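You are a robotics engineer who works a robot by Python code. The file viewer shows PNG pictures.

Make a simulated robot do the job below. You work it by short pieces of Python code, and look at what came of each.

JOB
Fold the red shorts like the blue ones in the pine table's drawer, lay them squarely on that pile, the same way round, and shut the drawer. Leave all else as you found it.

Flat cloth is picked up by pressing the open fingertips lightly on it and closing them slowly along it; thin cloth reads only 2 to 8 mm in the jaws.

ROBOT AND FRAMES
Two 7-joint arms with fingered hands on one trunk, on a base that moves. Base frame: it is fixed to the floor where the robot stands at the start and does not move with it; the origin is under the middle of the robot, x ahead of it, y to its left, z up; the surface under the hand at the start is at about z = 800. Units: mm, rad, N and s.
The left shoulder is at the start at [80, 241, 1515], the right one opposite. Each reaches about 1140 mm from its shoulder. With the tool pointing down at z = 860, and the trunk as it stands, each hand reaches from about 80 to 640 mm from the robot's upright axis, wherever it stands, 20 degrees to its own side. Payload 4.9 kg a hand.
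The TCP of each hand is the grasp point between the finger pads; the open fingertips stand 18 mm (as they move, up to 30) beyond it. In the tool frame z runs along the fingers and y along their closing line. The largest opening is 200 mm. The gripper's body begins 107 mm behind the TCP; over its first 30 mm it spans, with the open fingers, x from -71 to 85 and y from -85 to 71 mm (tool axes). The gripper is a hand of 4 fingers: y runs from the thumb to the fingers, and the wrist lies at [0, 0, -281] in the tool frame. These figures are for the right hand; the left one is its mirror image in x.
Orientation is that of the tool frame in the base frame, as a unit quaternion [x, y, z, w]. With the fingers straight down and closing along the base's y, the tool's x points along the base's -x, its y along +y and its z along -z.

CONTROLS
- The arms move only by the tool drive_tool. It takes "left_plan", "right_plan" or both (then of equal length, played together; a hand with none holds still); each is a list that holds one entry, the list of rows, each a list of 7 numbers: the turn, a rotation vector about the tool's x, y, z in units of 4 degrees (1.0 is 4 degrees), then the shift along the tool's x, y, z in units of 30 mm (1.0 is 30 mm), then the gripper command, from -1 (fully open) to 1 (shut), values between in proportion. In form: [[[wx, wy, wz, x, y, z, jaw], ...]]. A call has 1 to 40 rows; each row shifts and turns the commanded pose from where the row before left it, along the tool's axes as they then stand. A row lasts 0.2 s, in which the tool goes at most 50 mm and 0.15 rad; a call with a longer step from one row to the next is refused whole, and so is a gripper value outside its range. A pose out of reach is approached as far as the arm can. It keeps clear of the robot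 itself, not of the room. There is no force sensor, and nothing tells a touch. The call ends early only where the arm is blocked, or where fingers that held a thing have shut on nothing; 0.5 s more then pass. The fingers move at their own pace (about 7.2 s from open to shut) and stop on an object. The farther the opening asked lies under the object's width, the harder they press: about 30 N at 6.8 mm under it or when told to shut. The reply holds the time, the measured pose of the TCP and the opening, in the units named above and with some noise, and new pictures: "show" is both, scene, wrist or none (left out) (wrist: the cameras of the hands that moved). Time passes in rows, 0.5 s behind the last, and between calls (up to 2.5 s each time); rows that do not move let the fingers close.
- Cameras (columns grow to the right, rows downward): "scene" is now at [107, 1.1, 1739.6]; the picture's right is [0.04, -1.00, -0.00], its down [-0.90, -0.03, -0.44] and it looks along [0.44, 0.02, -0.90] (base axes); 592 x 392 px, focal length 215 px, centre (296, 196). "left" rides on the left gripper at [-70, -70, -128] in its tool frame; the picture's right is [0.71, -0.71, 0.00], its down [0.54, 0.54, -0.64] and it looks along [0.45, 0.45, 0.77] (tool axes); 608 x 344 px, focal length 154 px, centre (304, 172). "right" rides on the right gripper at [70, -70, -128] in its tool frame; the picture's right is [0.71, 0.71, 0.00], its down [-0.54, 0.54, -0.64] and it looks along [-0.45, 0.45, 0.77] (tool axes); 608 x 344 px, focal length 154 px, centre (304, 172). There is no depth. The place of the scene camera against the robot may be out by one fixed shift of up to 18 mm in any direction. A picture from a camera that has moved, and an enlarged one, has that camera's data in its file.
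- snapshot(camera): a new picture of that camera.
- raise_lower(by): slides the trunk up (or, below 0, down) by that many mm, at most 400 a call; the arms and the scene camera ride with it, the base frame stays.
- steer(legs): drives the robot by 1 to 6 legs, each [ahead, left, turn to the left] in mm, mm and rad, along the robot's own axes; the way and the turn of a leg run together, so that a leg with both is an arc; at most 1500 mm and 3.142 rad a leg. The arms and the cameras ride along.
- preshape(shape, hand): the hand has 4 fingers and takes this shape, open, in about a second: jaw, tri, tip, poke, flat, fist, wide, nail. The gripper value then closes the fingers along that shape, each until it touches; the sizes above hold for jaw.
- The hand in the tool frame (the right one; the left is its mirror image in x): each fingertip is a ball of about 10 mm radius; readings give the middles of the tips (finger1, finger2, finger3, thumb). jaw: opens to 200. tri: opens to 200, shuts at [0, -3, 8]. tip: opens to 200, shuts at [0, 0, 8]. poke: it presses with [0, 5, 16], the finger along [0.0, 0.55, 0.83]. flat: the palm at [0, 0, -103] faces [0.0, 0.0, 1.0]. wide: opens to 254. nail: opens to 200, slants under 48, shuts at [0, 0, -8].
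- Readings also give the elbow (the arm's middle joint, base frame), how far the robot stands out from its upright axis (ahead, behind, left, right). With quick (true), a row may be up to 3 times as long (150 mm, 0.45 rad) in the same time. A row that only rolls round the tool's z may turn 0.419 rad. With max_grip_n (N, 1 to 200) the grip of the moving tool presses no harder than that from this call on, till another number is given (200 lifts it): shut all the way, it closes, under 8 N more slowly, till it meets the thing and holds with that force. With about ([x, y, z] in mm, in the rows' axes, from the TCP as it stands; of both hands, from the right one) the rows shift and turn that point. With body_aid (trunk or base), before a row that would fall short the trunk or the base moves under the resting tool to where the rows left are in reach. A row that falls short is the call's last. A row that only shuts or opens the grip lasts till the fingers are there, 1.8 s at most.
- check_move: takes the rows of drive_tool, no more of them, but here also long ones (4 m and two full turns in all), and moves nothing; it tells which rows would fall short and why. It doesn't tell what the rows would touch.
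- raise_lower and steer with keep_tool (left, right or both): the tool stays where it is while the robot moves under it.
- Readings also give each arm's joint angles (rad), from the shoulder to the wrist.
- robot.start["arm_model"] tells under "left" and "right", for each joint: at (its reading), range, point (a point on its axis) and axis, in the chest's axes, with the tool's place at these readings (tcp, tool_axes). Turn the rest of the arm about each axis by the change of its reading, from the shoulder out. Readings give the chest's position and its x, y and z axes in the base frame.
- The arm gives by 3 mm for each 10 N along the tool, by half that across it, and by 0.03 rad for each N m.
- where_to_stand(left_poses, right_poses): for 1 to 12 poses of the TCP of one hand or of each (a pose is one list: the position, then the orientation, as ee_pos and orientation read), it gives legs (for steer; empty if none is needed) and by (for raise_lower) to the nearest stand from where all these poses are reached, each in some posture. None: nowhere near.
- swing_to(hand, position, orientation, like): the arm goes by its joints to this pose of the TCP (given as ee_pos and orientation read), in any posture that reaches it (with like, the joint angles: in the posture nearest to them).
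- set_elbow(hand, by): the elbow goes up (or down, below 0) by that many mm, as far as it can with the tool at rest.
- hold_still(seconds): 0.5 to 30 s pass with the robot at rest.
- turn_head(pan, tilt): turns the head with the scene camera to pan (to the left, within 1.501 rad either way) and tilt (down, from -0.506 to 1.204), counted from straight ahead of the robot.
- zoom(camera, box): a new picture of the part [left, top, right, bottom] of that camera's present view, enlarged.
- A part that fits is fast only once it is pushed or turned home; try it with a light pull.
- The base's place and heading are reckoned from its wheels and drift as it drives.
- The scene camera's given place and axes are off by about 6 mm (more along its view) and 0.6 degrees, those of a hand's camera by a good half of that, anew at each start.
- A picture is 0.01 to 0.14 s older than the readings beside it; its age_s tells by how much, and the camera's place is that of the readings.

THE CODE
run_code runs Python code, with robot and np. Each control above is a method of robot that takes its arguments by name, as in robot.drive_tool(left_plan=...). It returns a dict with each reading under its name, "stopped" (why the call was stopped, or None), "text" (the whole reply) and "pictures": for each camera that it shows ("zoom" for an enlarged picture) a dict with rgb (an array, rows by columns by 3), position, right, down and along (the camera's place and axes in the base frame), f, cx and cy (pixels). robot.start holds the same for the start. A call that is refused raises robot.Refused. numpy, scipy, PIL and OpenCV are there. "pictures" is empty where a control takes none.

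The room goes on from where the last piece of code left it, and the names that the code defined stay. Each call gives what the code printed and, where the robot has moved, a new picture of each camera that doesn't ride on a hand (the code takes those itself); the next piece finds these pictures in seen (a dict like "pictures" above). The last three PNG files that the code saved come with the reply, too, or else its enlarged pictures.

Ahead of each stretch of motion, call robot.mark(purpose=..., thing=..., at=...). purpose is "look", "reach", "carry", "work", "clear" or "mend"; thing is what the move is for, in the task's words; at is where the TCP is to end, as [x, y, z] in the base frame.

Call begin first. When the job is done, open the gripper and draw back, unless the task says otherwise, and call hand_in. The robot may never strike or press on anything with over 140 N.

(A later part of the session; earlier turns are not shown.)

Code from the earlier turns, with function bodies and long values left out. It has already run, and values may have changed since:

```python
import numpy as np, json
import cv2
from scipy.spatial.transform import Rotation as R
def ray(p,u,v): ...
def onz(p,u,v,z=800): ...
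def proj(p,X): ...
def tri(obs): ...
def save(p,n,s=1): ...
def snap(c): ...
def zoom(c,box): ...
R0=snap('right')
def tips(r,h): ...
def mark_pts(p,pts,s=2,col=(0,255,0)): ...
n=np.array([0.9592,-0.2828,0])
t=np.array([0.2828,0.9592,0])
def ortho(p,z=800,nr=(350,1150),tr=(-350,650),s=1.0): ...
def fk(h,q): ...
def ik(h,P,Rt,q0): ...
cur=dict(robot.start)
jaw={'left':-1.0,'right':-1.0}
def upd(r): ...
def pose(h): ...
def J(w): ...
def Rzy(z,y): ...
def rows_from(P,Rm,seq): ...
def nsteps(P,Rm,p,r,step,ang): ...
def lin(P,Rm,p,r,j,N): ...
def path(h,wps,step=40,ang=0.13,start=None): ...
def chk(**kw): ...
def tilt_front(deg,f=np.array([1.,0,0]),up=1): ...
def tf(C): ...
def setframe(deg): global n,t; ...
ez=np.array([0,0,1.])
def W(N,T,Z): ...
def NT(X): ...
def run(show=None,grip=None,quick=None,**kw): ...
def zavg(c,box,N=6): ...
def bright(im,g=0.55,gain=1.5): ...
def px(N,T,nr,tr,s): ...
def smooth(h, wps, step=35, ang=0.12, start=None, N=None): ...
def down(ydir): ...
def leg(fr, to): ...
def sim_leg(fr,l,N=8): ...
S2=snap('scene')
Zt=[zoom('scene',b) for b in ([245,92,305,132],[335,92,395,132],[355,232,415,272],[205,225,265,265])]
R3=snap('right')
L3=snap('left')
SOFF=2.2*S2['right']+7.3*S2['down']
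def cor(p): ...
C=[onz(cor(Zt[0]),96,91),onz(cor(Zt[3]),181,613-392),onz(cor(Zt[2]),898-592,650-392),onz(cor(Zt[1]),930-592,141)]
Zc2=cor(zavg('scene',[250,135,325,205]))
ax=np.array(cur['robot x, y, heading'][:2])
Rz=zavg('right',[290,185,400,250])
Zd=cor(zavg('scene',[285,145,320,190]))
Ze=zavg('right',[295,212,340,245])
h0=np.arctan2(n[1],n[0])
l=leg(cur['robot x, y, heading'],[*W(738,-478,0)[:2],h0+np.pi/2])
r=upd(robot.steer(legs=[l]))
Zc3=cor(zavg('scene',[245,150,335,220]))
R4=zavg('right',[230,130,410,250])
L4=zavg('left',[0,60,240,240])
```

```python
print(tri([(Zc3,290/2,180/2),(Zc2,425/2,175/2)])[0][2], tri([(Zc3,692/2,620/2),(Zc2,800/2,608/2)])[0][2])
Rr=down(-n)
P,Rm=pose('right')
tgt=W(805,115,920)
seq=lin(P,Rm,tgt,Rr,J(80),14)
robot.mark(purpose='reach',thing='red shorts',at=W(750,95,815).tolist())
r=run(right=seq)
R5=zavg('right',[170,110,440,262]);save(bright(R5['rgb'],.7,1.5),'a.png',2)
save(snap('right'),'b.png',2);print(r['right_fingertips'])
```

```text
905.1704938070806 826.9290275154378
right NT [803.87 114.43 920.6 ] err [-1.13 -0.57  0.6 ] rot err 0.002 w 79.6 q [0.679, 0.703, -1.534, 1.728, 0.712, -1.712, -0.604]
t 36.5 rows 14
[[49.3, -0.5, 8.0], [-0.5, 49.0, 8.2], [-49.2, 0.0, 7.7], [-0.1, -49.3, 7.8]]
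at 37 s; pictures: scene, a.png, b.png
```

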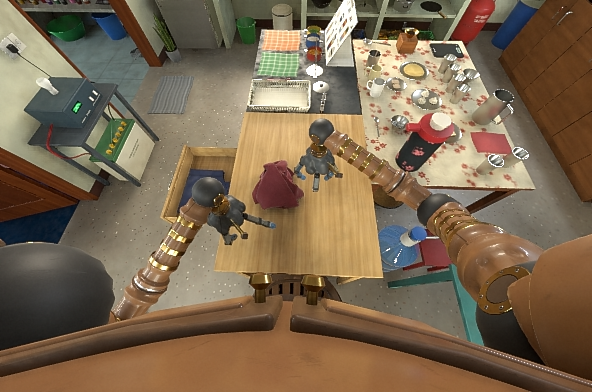

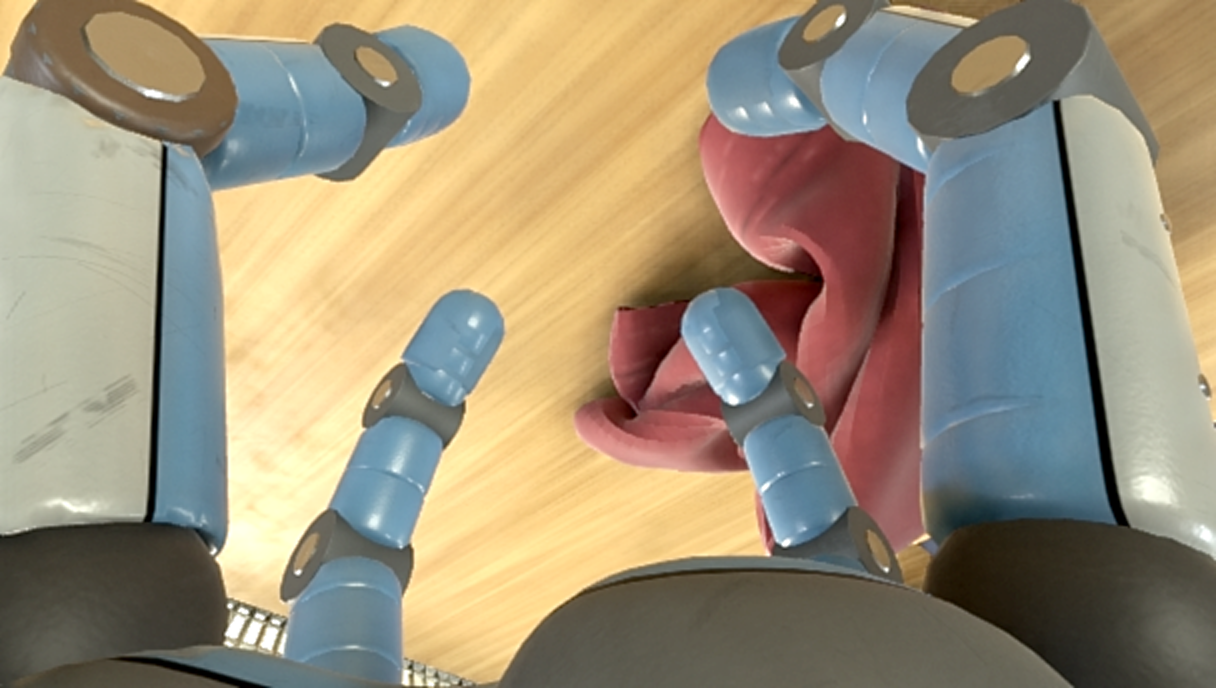

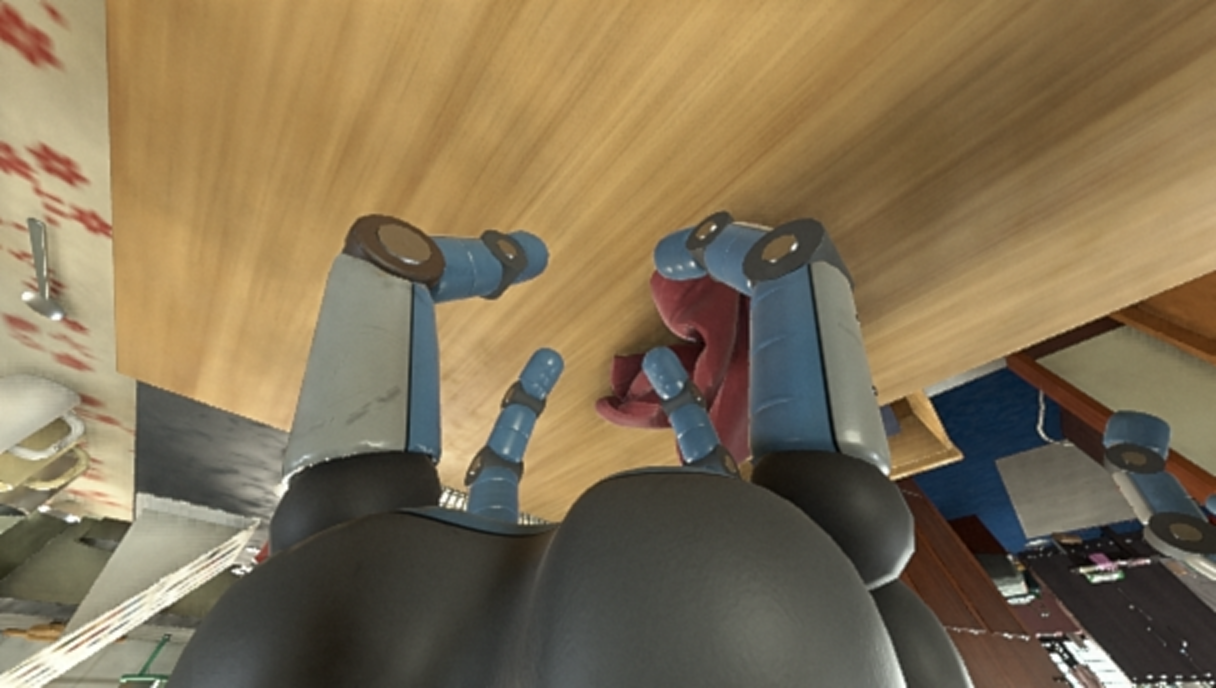

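```python
Zt=[zoom('scene',b) for b in ([235,100,295,140],[335,100,395,140],[355,250,415,290],[190,245,250,285])]
Zc4=cor(zavg('scene',[268,160,328,210]));save(Zc4,'a.png',2)
def grid(p,z,nr,tr,s=2,gs=50,img=None):
    # top view, robot's present way round: up=+t, right=+n
    Wd=int((nr[1]-nr[0])*s);H=int((tr[1]-tr[0])*s)
    jj,ii=np.meshgrid(np.arange(Wd),np.arange(H))
    N=nr[0]+(jj+.5)/s;T=tr[1]-(ii+.5)/s
    X=N[...,None]*n+T[...,None]*t+np.array([0,0,z])
    uv=proj(p,X.reshape(-1,3)).reshape(H,Wd,2).astype(np.float32)-0.5
    im=cv2.remap(p['rgb'] if img is None else img,uv[...,0],uv[...,1],cv2.INTER_CUBIC)
    if gs:
        for a in range(int(np.ceil(nr[0]/gs))*gs,int(nr[1]),gs):
            x=int((a-nr[0])*s);cv2.putText(im,str(a),(x+2,12),0,.4,(0,255,255),1)
            for b in range(int(np.ceil(tr[0]/gs))*gs,int(tr[1]),gs): cv2.drawMarker(im,(x,int((tr[1]-b)*s)),(0,255,255),cv2.MARKER_CROSS,5,1)
        for b in range(int(np.ceil(tr[0]/gs))*gs,int(tr[1]),gs): cv2.putText(im,str(b),(2,int((tr[1]-b)*s)-2),0,.4,(0,255,255),1)
    return im
save(np.hstack([grid(Zc4,810,(640,840),(0,280),3),grid(R5,810,(640,840),(0,280),3)]),'b.png')
im=np.vstack([np.hstack([Zt[0]['rgb'],Zt[1]['rgb']]),np.hstack([Zt[3]['rgb'],Zt[2]['rgb']])]);save(im,'c.png')
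```

```text
at 37 s; pictures: a.png, b.png, c.png
```

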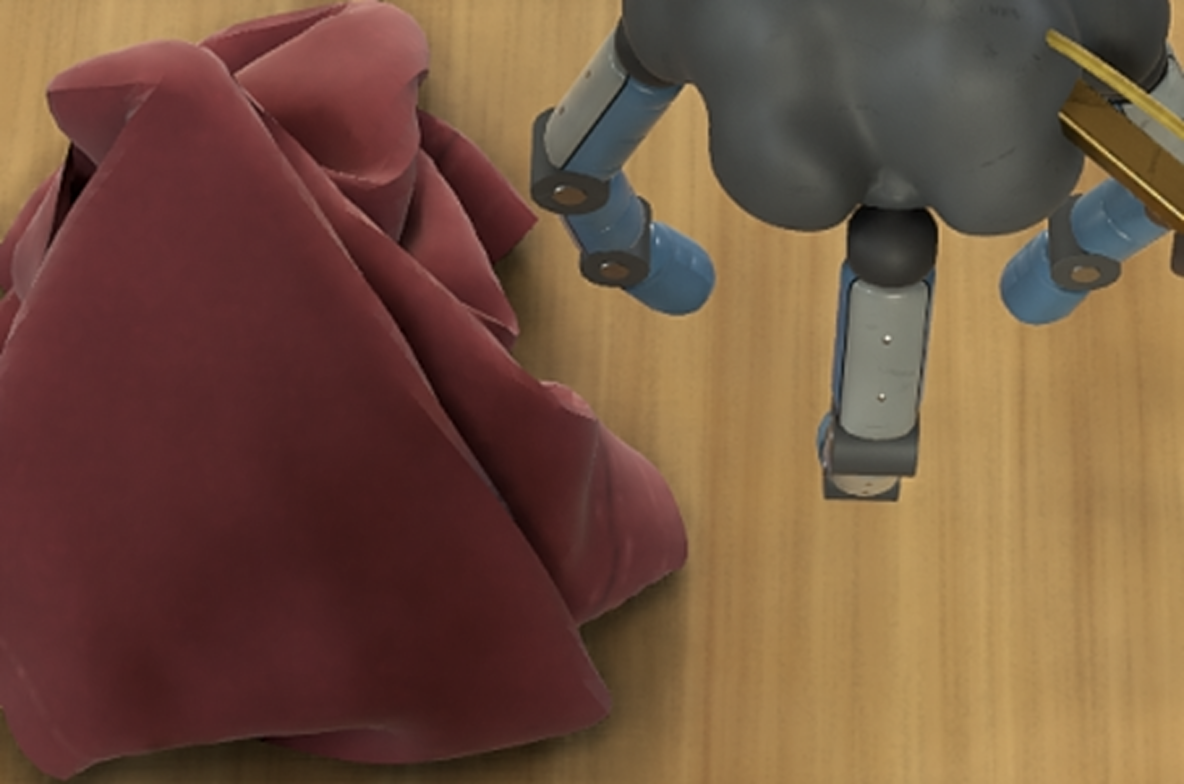

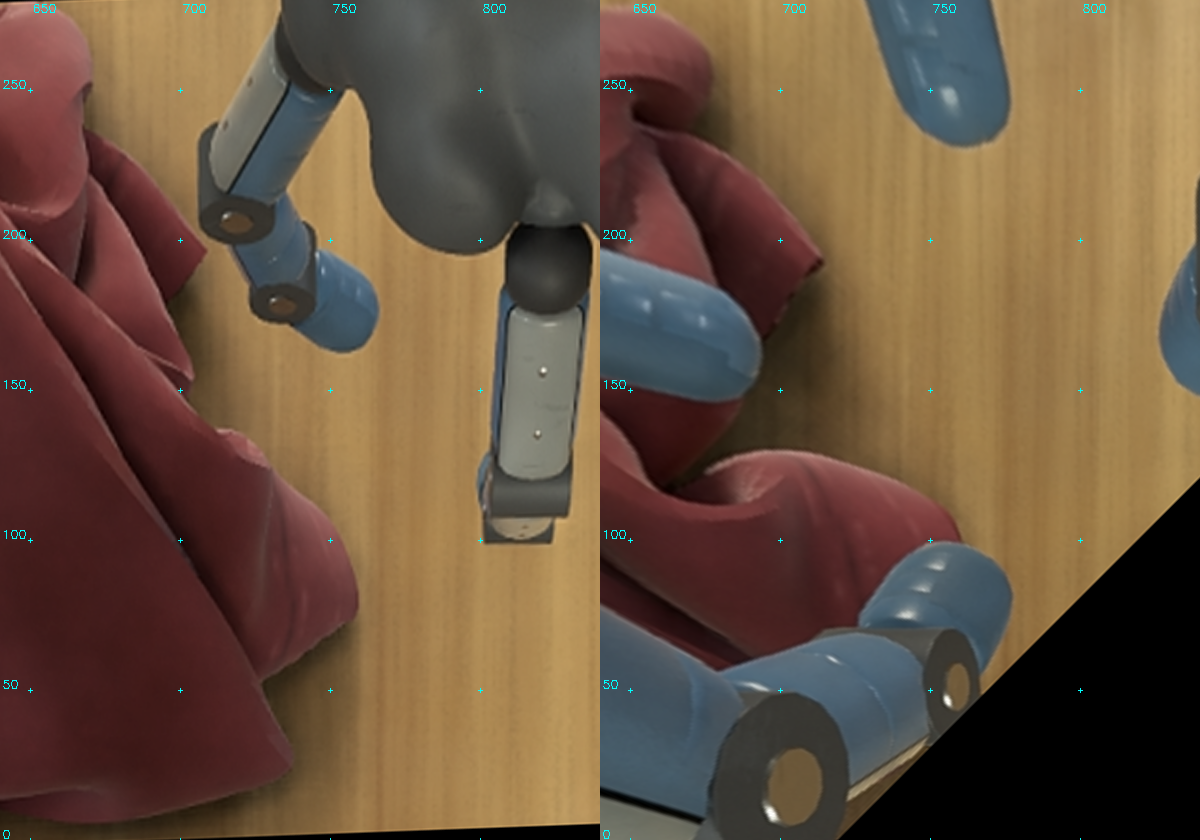

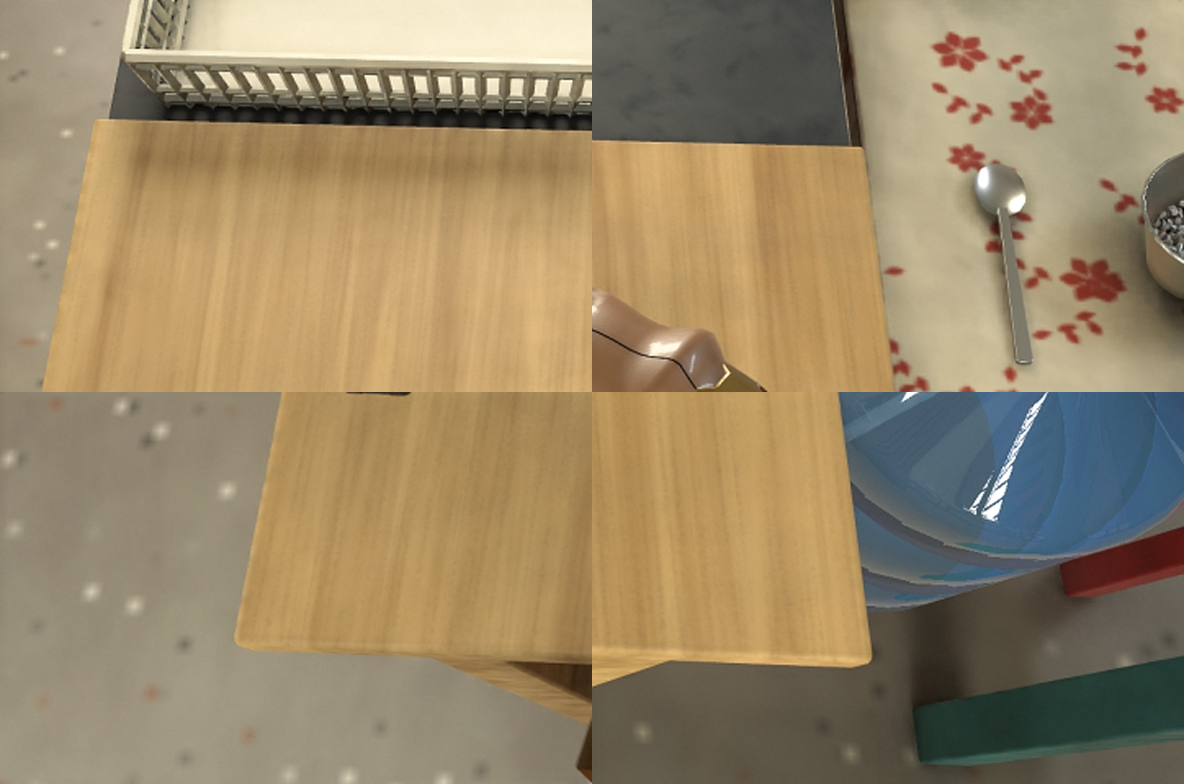

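```python
C=[onz(cor(Zt[0]),94,120),onz(cor(Zt[3]),236,638-392),onz(cor(Zt[2]),872-592,657-392),onz(cor(Zt[1]),863-592,148)]
print(tf(C),[NT(c).round(1) for c in C])
g=W(747,88,818)
seq=smooth('right',[(W(760,90,870),Rr,J(48),18),(W(749,88,830),Rr,J(48),14),(g,Rr,J(48),6)])
r=run(right=seq)
print(r['right_fingertips'])
save(bright(zavg('right',[170,90,440,242],2)['rgb'],.7,1.5),'a.png',2)
save(cor(zoom('scene',[268,160,328,210])),'b.png',2)
```

```text
[-17.07 -16.93] [array([392.1, 622.8, 800. ]), array([ 392.9, -275.9,  800. ]), array([1091.7, -277.2,  800. ]), array([1094.8,  625.7,  800. ])]
right NT [746.43  88.19 822.1 ] err [-0.57  0.19  4.1 ] rot err 0.011 w 48.4 q [0.567, 0.614, -1.581, 1.541, 0.618, -1.531, -0.574]
t 38.7 rows 9
[[34.5, -0.1, 7.9], [0.3, 33.0, 6.2], [-34.0, -0.5, 8.5], [-0.1, -33.7, 8.5]]
at 40 s; pictures: scene, a.png, b.png
```

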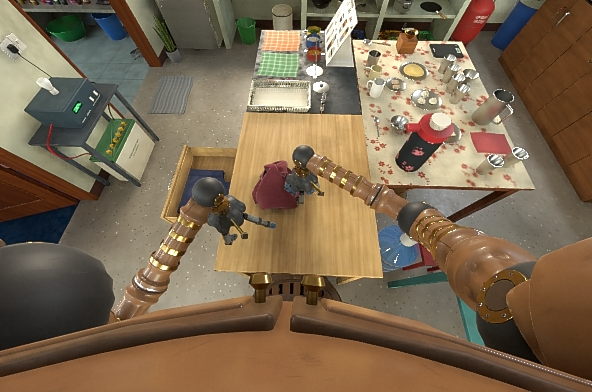

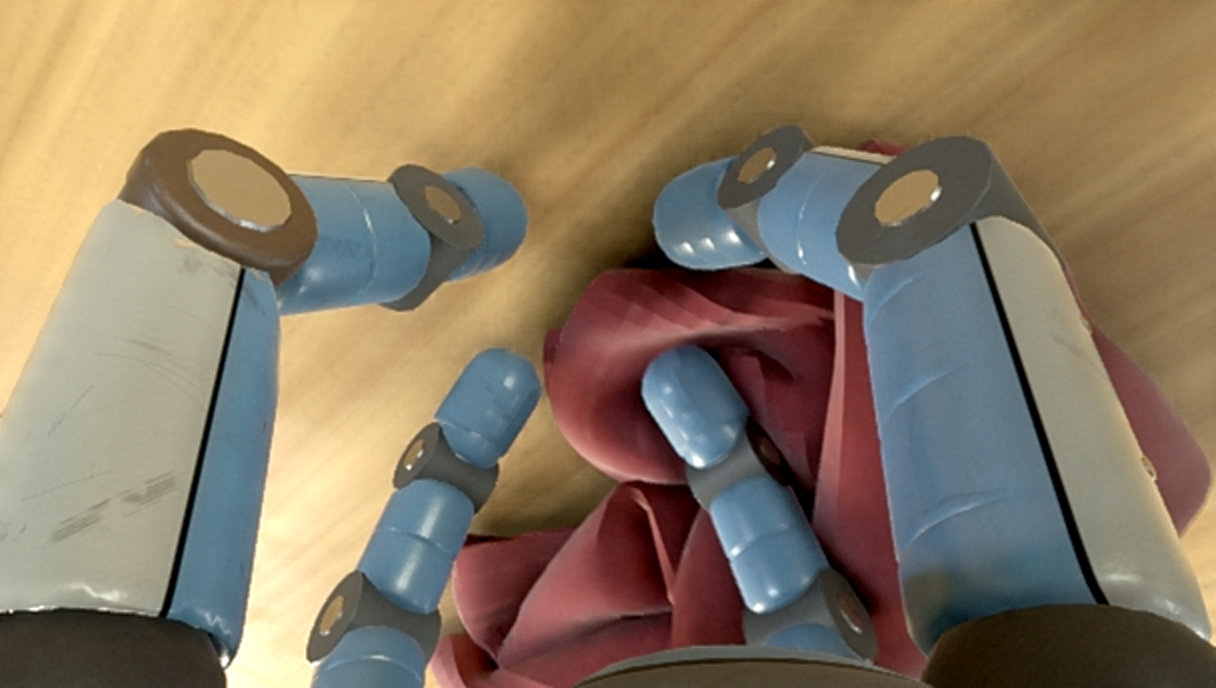

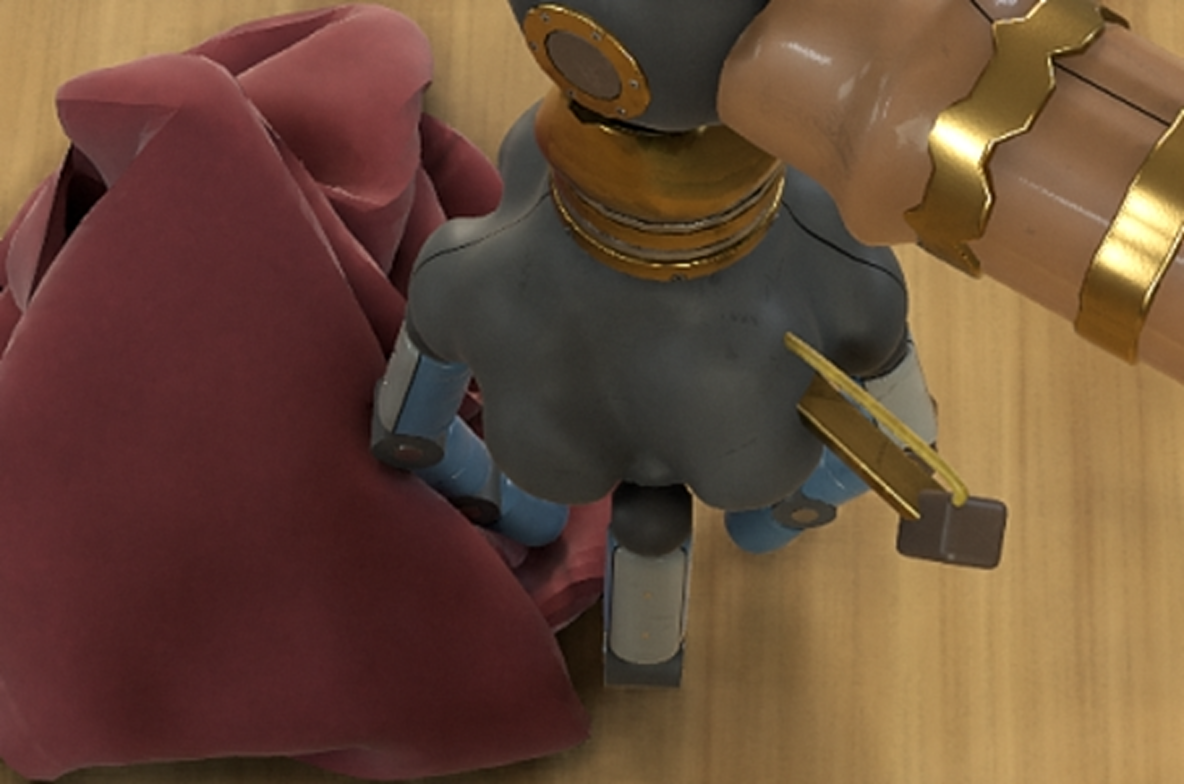

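```python
P,Rm=pose('right')
r=run(right=[(P,Rm,J(30)),(P,Rm,J(14)),(P,Rm,1.0),(P,Rm,1.0)],grip=20)
print(r['right_fingertips'])
save(bright(zavg('right',[170,90,440,242],2)['rgb'],.7,1.5),'a.png',2)
```

```text
right NT [746.37  88.06 819.6 ] err [-0.07 -0.12 -2.5 ] rot err 0.009 w 17.3 q [0.56, 0.614, -1.581, 1.536, 0.613, -1.532, -0.571]
t 42.1 rows 4
[[11.7, -2.0, 5.3], [0.7, 14.7, 3.0], [-11.0, -0.8, 4.5], [-0.2, -10.1, 3.8]]
at 42 s; pictures: scene, a.png
```

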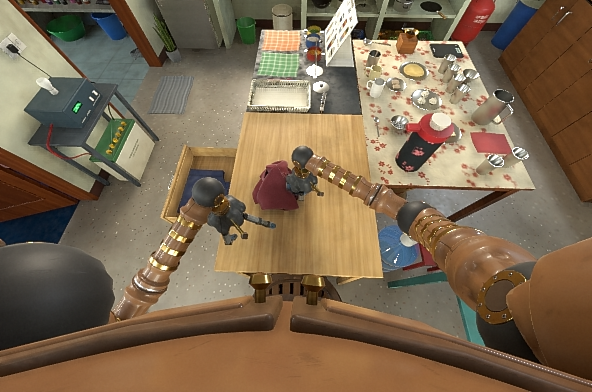

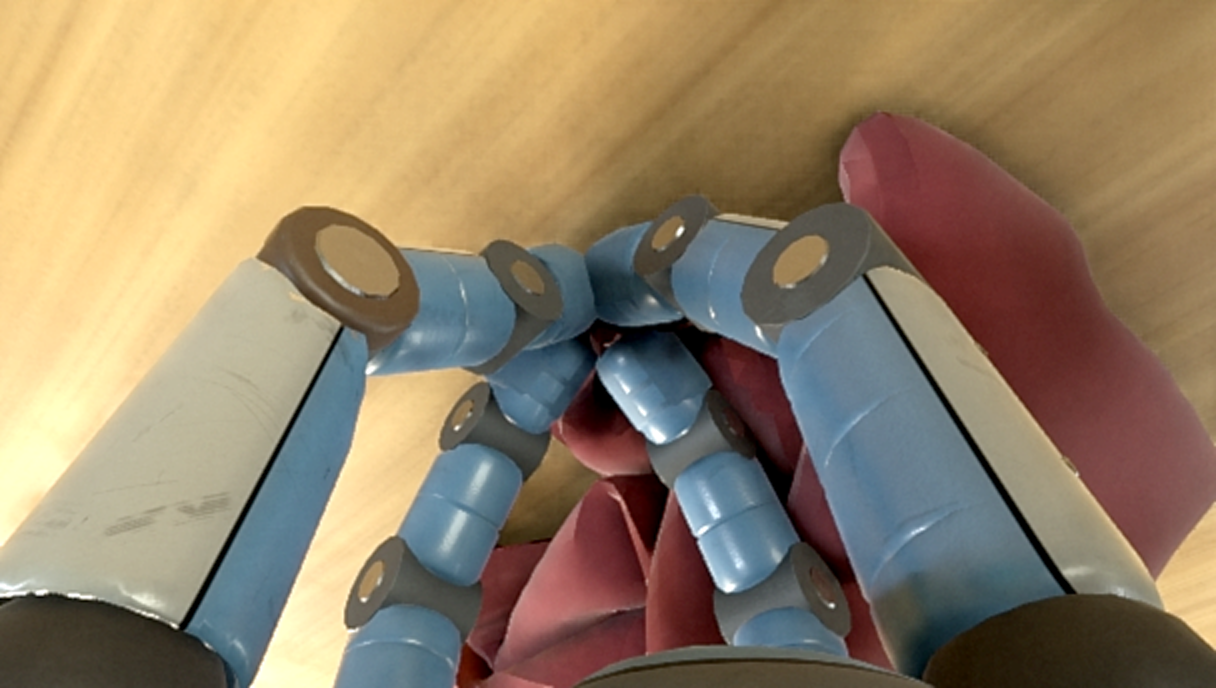

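```python
cmd={'right':(g.copy(),Rr.copy()),'left':pose('left')}
meas=pose
def pose(h): return cmd[h][0].copy(),cmd[h][1].copy()
def resync(h): cmd[h]=meas(h)
def run(show=None,grip=None,quick=None,quiet=False,**kw):
    L=max(len(s) for s in kw.values())
    kw={h:list(s)+[s[-1]]*(L-len(s)) for h,s in kw.items()}
    rows={h:rows_from(*pose(h),s) for h,s in kw.items()}
    ok=True
    for i in range(0,L,40):
        a={h+'_plan':[rr[i:i+40]] for h,rr in rows.items()}
        if show and i+40>=L: a['show']=show
        if grip: a['max_grip_n']=grip
        if quick: a['quick']=True
        r=upd(robot.drive_tool(**a))
        extra=r['text'].split('head pan, tilt')[1].splitlines()[1:]
        if extra: print('EXTRA',extra)
        if r['stopped']: print('STOPPED',r['stopped']);ok=False;break
    for h,s in kw.items():
        jaw[h]=s[-1][2]
        P,Rm=meas(h)
        e=np.linalg.norm(P-s[-1][0])
        cmd[h]=(np.array(s[-1][0],float),s[-1][1].copy()) if ok and e<12 else (P,Rm)
        if not quiet: print(h,'NT',NT(P),'err',NT(P-s[-1][0]),'rot err %.3f'%np.linalg.norm(R.from_matrix(Rm.T@s[-1][1]).as_rotvec()),'w',r[h+'_gripper_width'],'q',r[h+'_joint angles'])
    if not quiet: print('t',r['time'],'rows',L)
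    return r
robot.mark(purpose='work',thing='red shorts',at=W(760,88,920).tolist())
r=run(right=path('right',[(W(750,88,840),Rr,1,8),(W(760,88,920),Rr,1,20)]))
print(r['right_fingertips'])
save(bright(zavg('right',[170,90,440,242],2)['rgb'],.7,1.5),'a.png',2)
save(cor(zoom('scene',[240,140,350,220])),'b.png',2)
```

```text
right NT [760.18  87.69 920.6 ] err [ 0.18 -0.31  0.6 ] rot err 0.005 w 17.1 q [0.607, 0.679, -1.539, 1.754, 0.684, -1.733, -0.517]
t 44.3 rows 8
[[11.7, -2.0, 5.3], [0.7, 14.7, 3.0], [-11.0, -0.8, 4.5], [-0.2, -10.1, 3.8]]
at 46 s; pictures: scene, a.png, b.png
```

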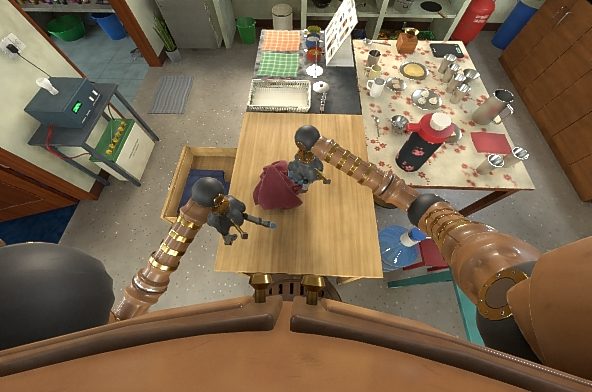

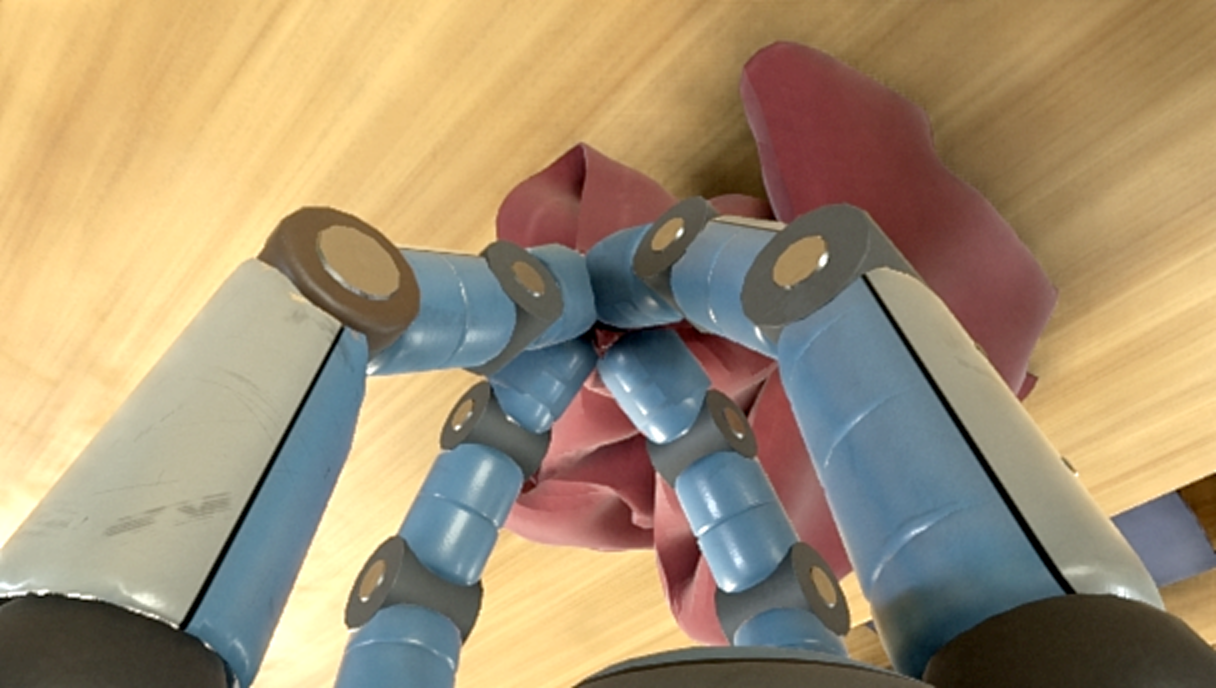

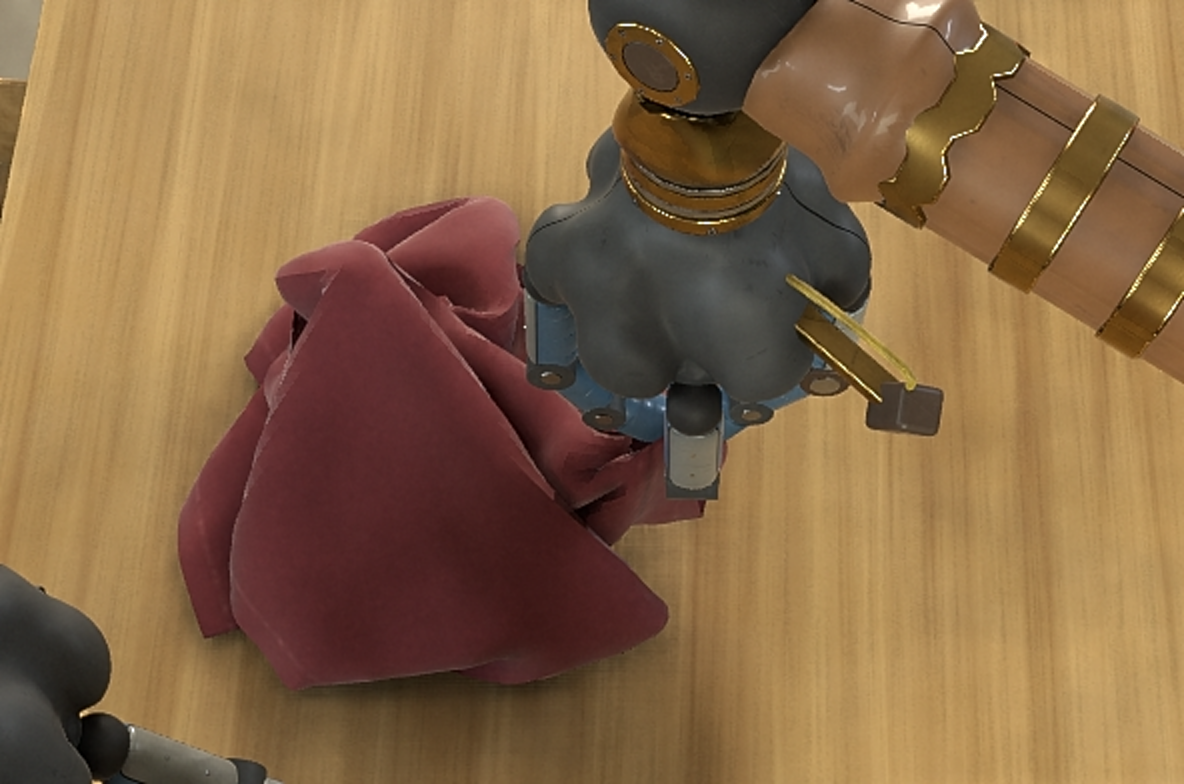

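```python
def tilt(Rm,dirv,deg):
    # lean the tool so that its fingers point towards dirv by deg
    d=np.array(dirv,float);d/=np.linalg.norm(d)
    return R.from_rotvec(np.cross(-ez,d)*np.radians(deg)).as_matrix()@Rm
Rtop=tilt(Rr,-n*0.7+t*0.7,55)
top=W(770,110,1400)
seq=smooth('right',[(W(760,100,1100),tilt(Rr,-n*0.7+t*0.7,22),1,28),(top,Rtop,1,28)])
print(len(seq),chk(right=seq))
```

```text
18 every row is in reach
right fingertips at the last pose, as now bent (base frame): [[761.0, -126.0, 1389.0], [753.0, -119.0, 1406.0], [770.0, -111.0, 1404.0], [773.0, -119.0, 1392.0]]
at 46 s; pictures: scene
```

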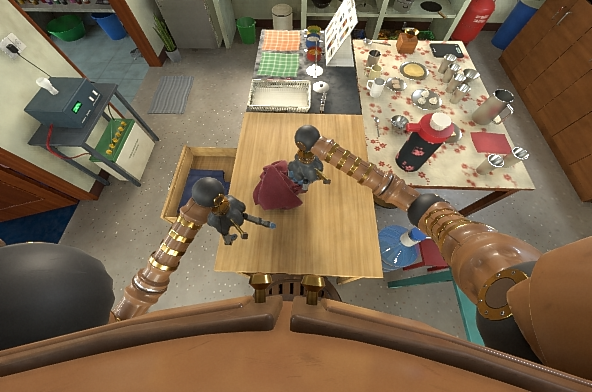

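```python
robot.mark(purpose='work',thing='red shorts',at=top.tolist())
r=run(right=seq)
print(r['right_fingertips'])
H1=cor(zavg('scene',[200,60,400,230],3));save(bright(H1['rgb'],.7,1.5),'a.png',2)
save(snap('left'),'b.png',2);save(snap('right'),'c.png',2)
```

```text
right NT [ 768.19  108.02 1400.5 ] err [-1.81 -1.98  0.5 ] rot err 0.008 w 16.9 q [0.726, 0.873, -0.972, 2.515, 0.923, -1.642, -0.339]
t 50.6 rows 18
[[11.7, -2.0, 5.3], [0.7, 14.7, 3.0], [-11.0, -0.8, 4.5], [-0.2, -10.1, 3.8]]
at 53 s; pictures: scene, a.png, b.png, c.png
```

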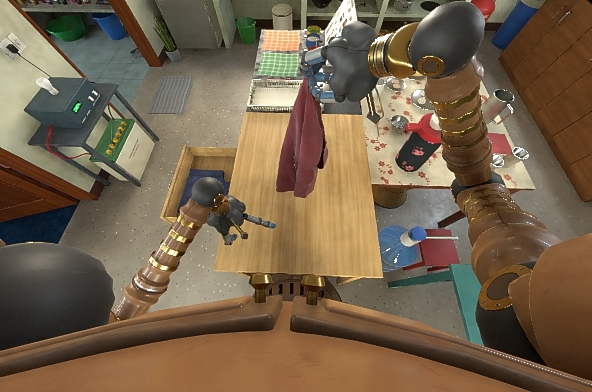

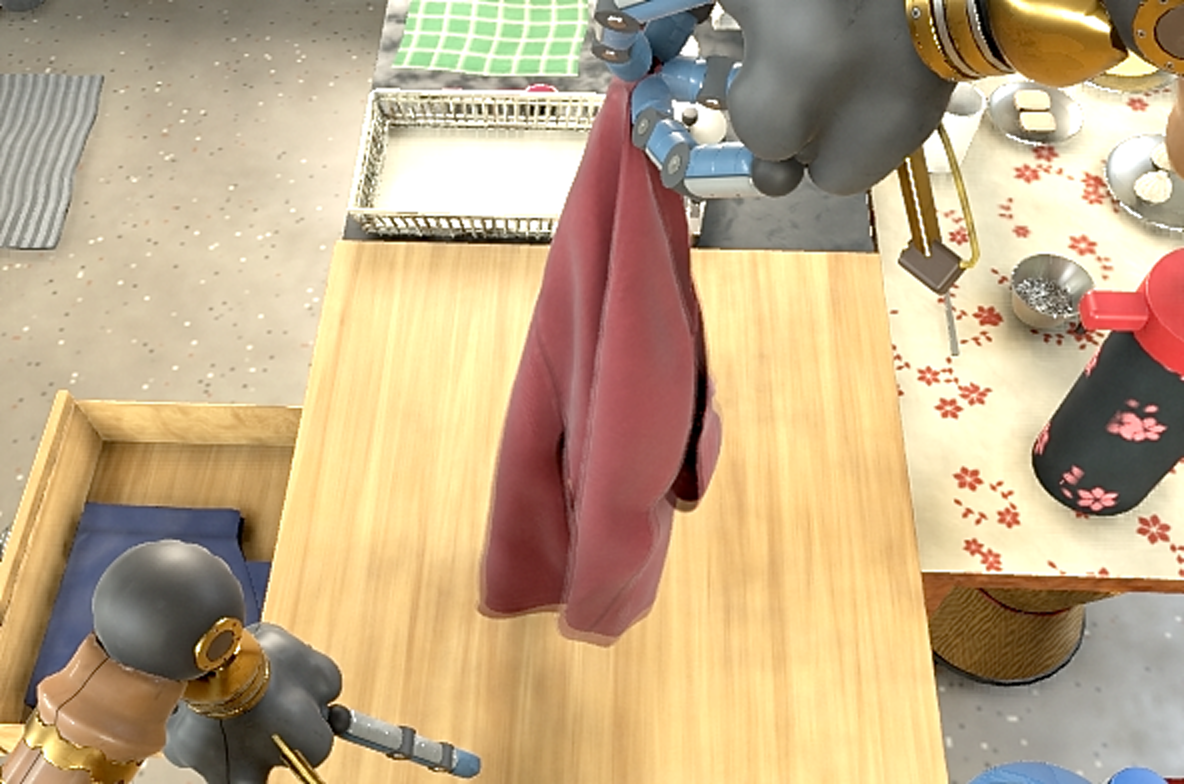

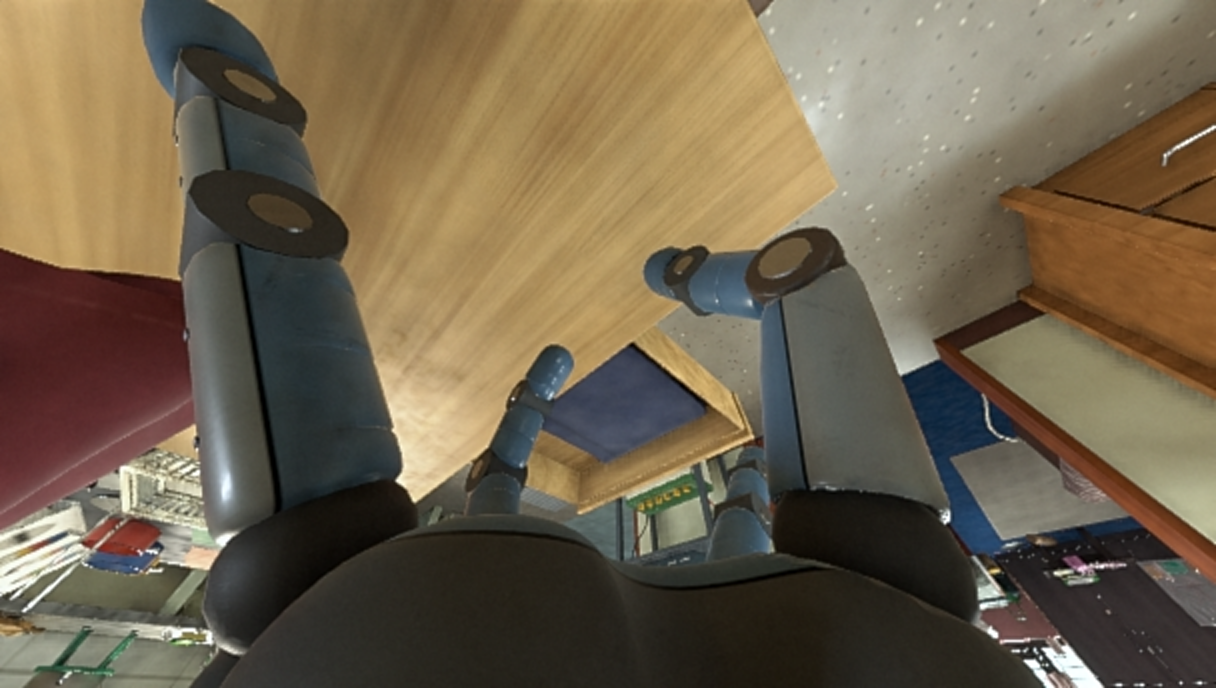

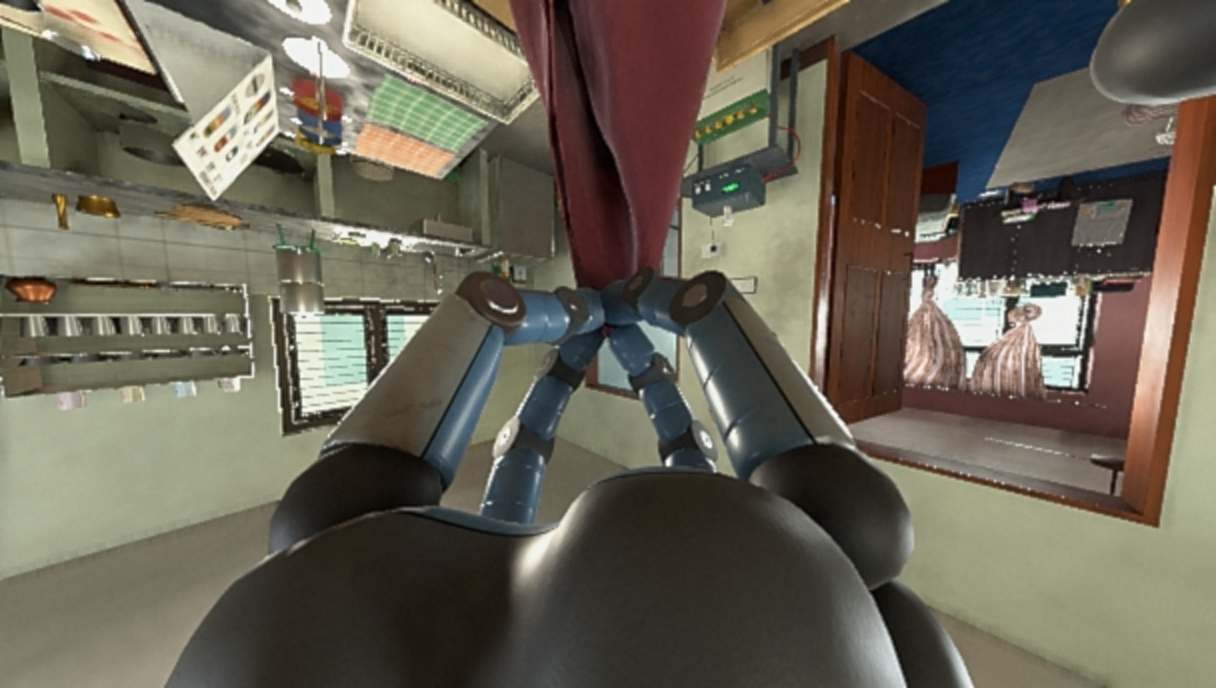

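```python
H2=cor(zoom('scene',[255,65,355,131]));H3=cor(zoom('scene',[255,130,355,200]))
save(bright(H2['rgb'],.7,1.7),'a.png',2);save(bright(H3['rgb'],.7,1.7),'b.png',2)
Rz=zoom('right',[220,0,400,170]);save(bright(Rz['rgb'],.6,1.7),'c.png',2)
```

```text
at 53 s; pictures: a.png, b.png, c.png
```

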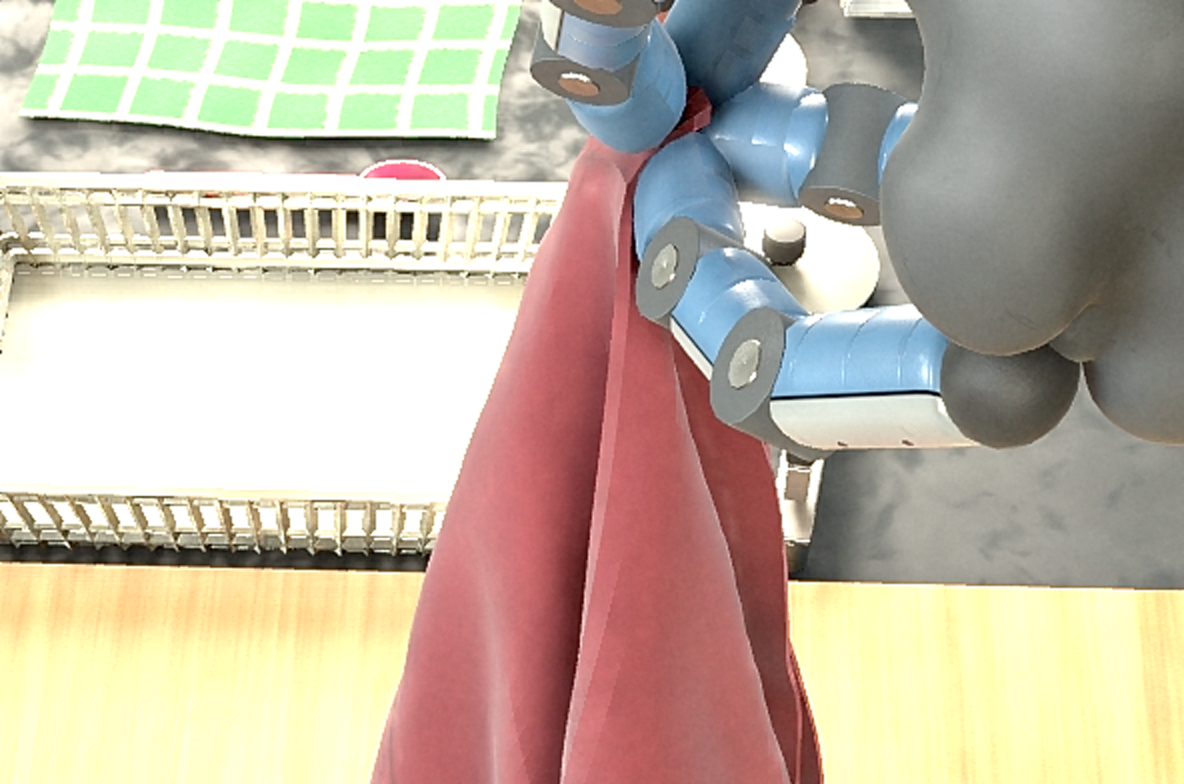

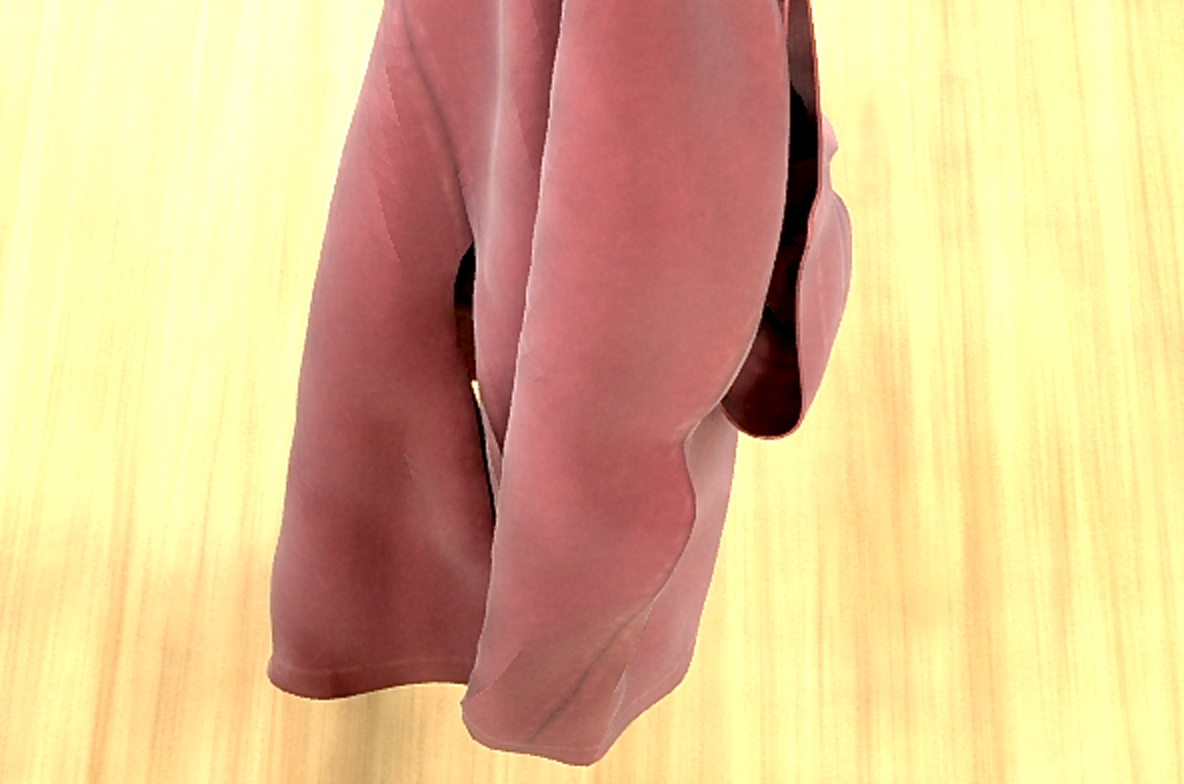

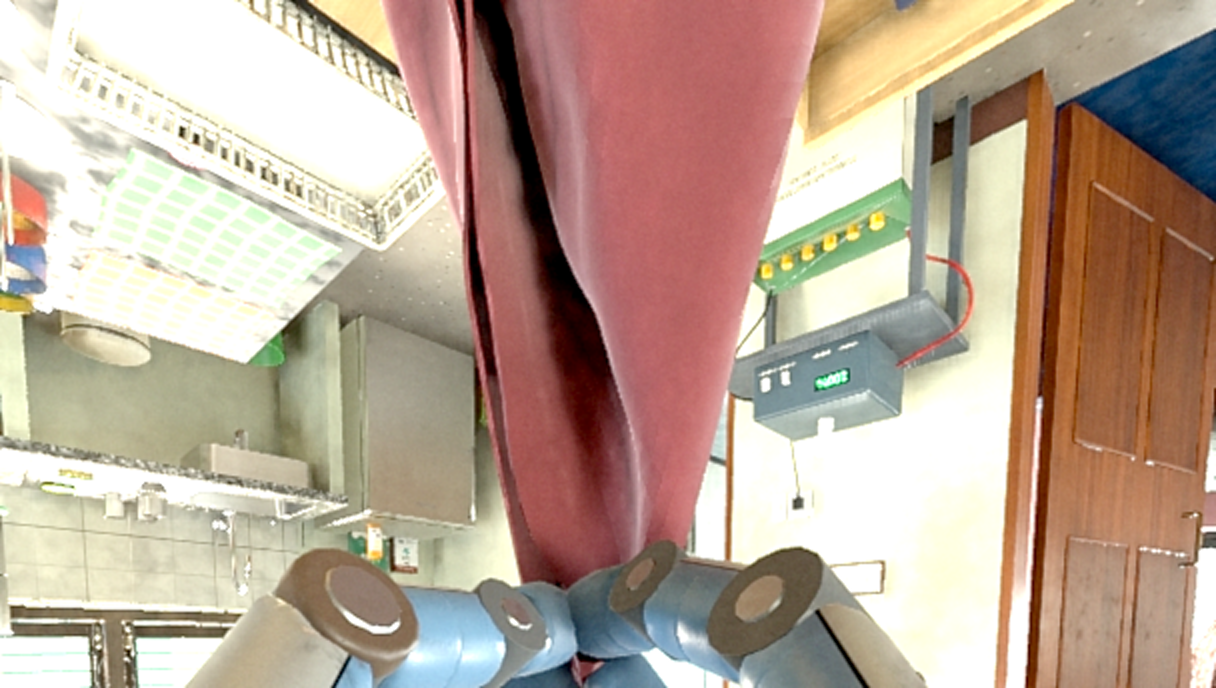

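```python
P,Rm=meas('right');pin=P+Rm[:,2]*8
o,d=ray(H3,770/2,436/2)
for z in (1100,1070,1050,1030,1010,990,970):
    X=onz(H3,770/2,436/2,z);print(NT(X).round(),round(np.linalg.norm(X-pin)),proj(Rz,X)*2)
print(NT(pin),NT(Rz['position']))
for uv in [(270,680),(590,765),(470,240)]:
    print(uv,[NT(onz(H3,uv[0]/2,uv[1]/2,z)).round() for z in (850,900,950,1050)])
Lz=zoom('left',[0,100,130,280]);save(bright(Lz['rgb'],.6,1.7),'a.png',2)
H4=cor(zavg('scene',[300,125,345,180],4));save(bright(H4['rgb'],.6,1.5),'b.png',2)
Rz2=zavg('right',[255,0,345,70],4);save(bright(Rz2['rgb'],.6,1.7),'c.png',2)
```

```text
[ 810.   41. 1100.] 308 [  781.13 -2419.81]
[ 813.   61. 1070.] 334 [  609.71 -2292.07]
[ 815.   74. 1050.] 352 [  518.35 -2224.  ]
[ 818.   87. 1030.] 371 [  440.56 -2166.03]
[ 820.  100. 1010.] 390 [  373.53 -2116.08]
[822. 113. 990.] 410 [  315.16 -2072.58]
[824. 127. 970.] 430 [  263.88 -2034.37]
[ 763.6   112.66 1395.88] [ 881.44   -6.58 1393.7 ]
(270, 680) [array([629.,  78., 850.]), array([635.,  52., 900.]), array([642.,  27., 950.]), array([ 654.,  -25., 1050.])]
(590, 765) [array([763.,  44., 850.]), array([761.,  20., 900.]), array([760.,  -4., 950.]), array([ 757.,  -51., 1050.])]
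(470, 240) [array([703., 306., 850.]), array([705., 268., 900.]), array([707., 229., 950.]), array([ 711.,  152., 1050.])]
at 53 s; pictures: a.png, b.png, c.png
```

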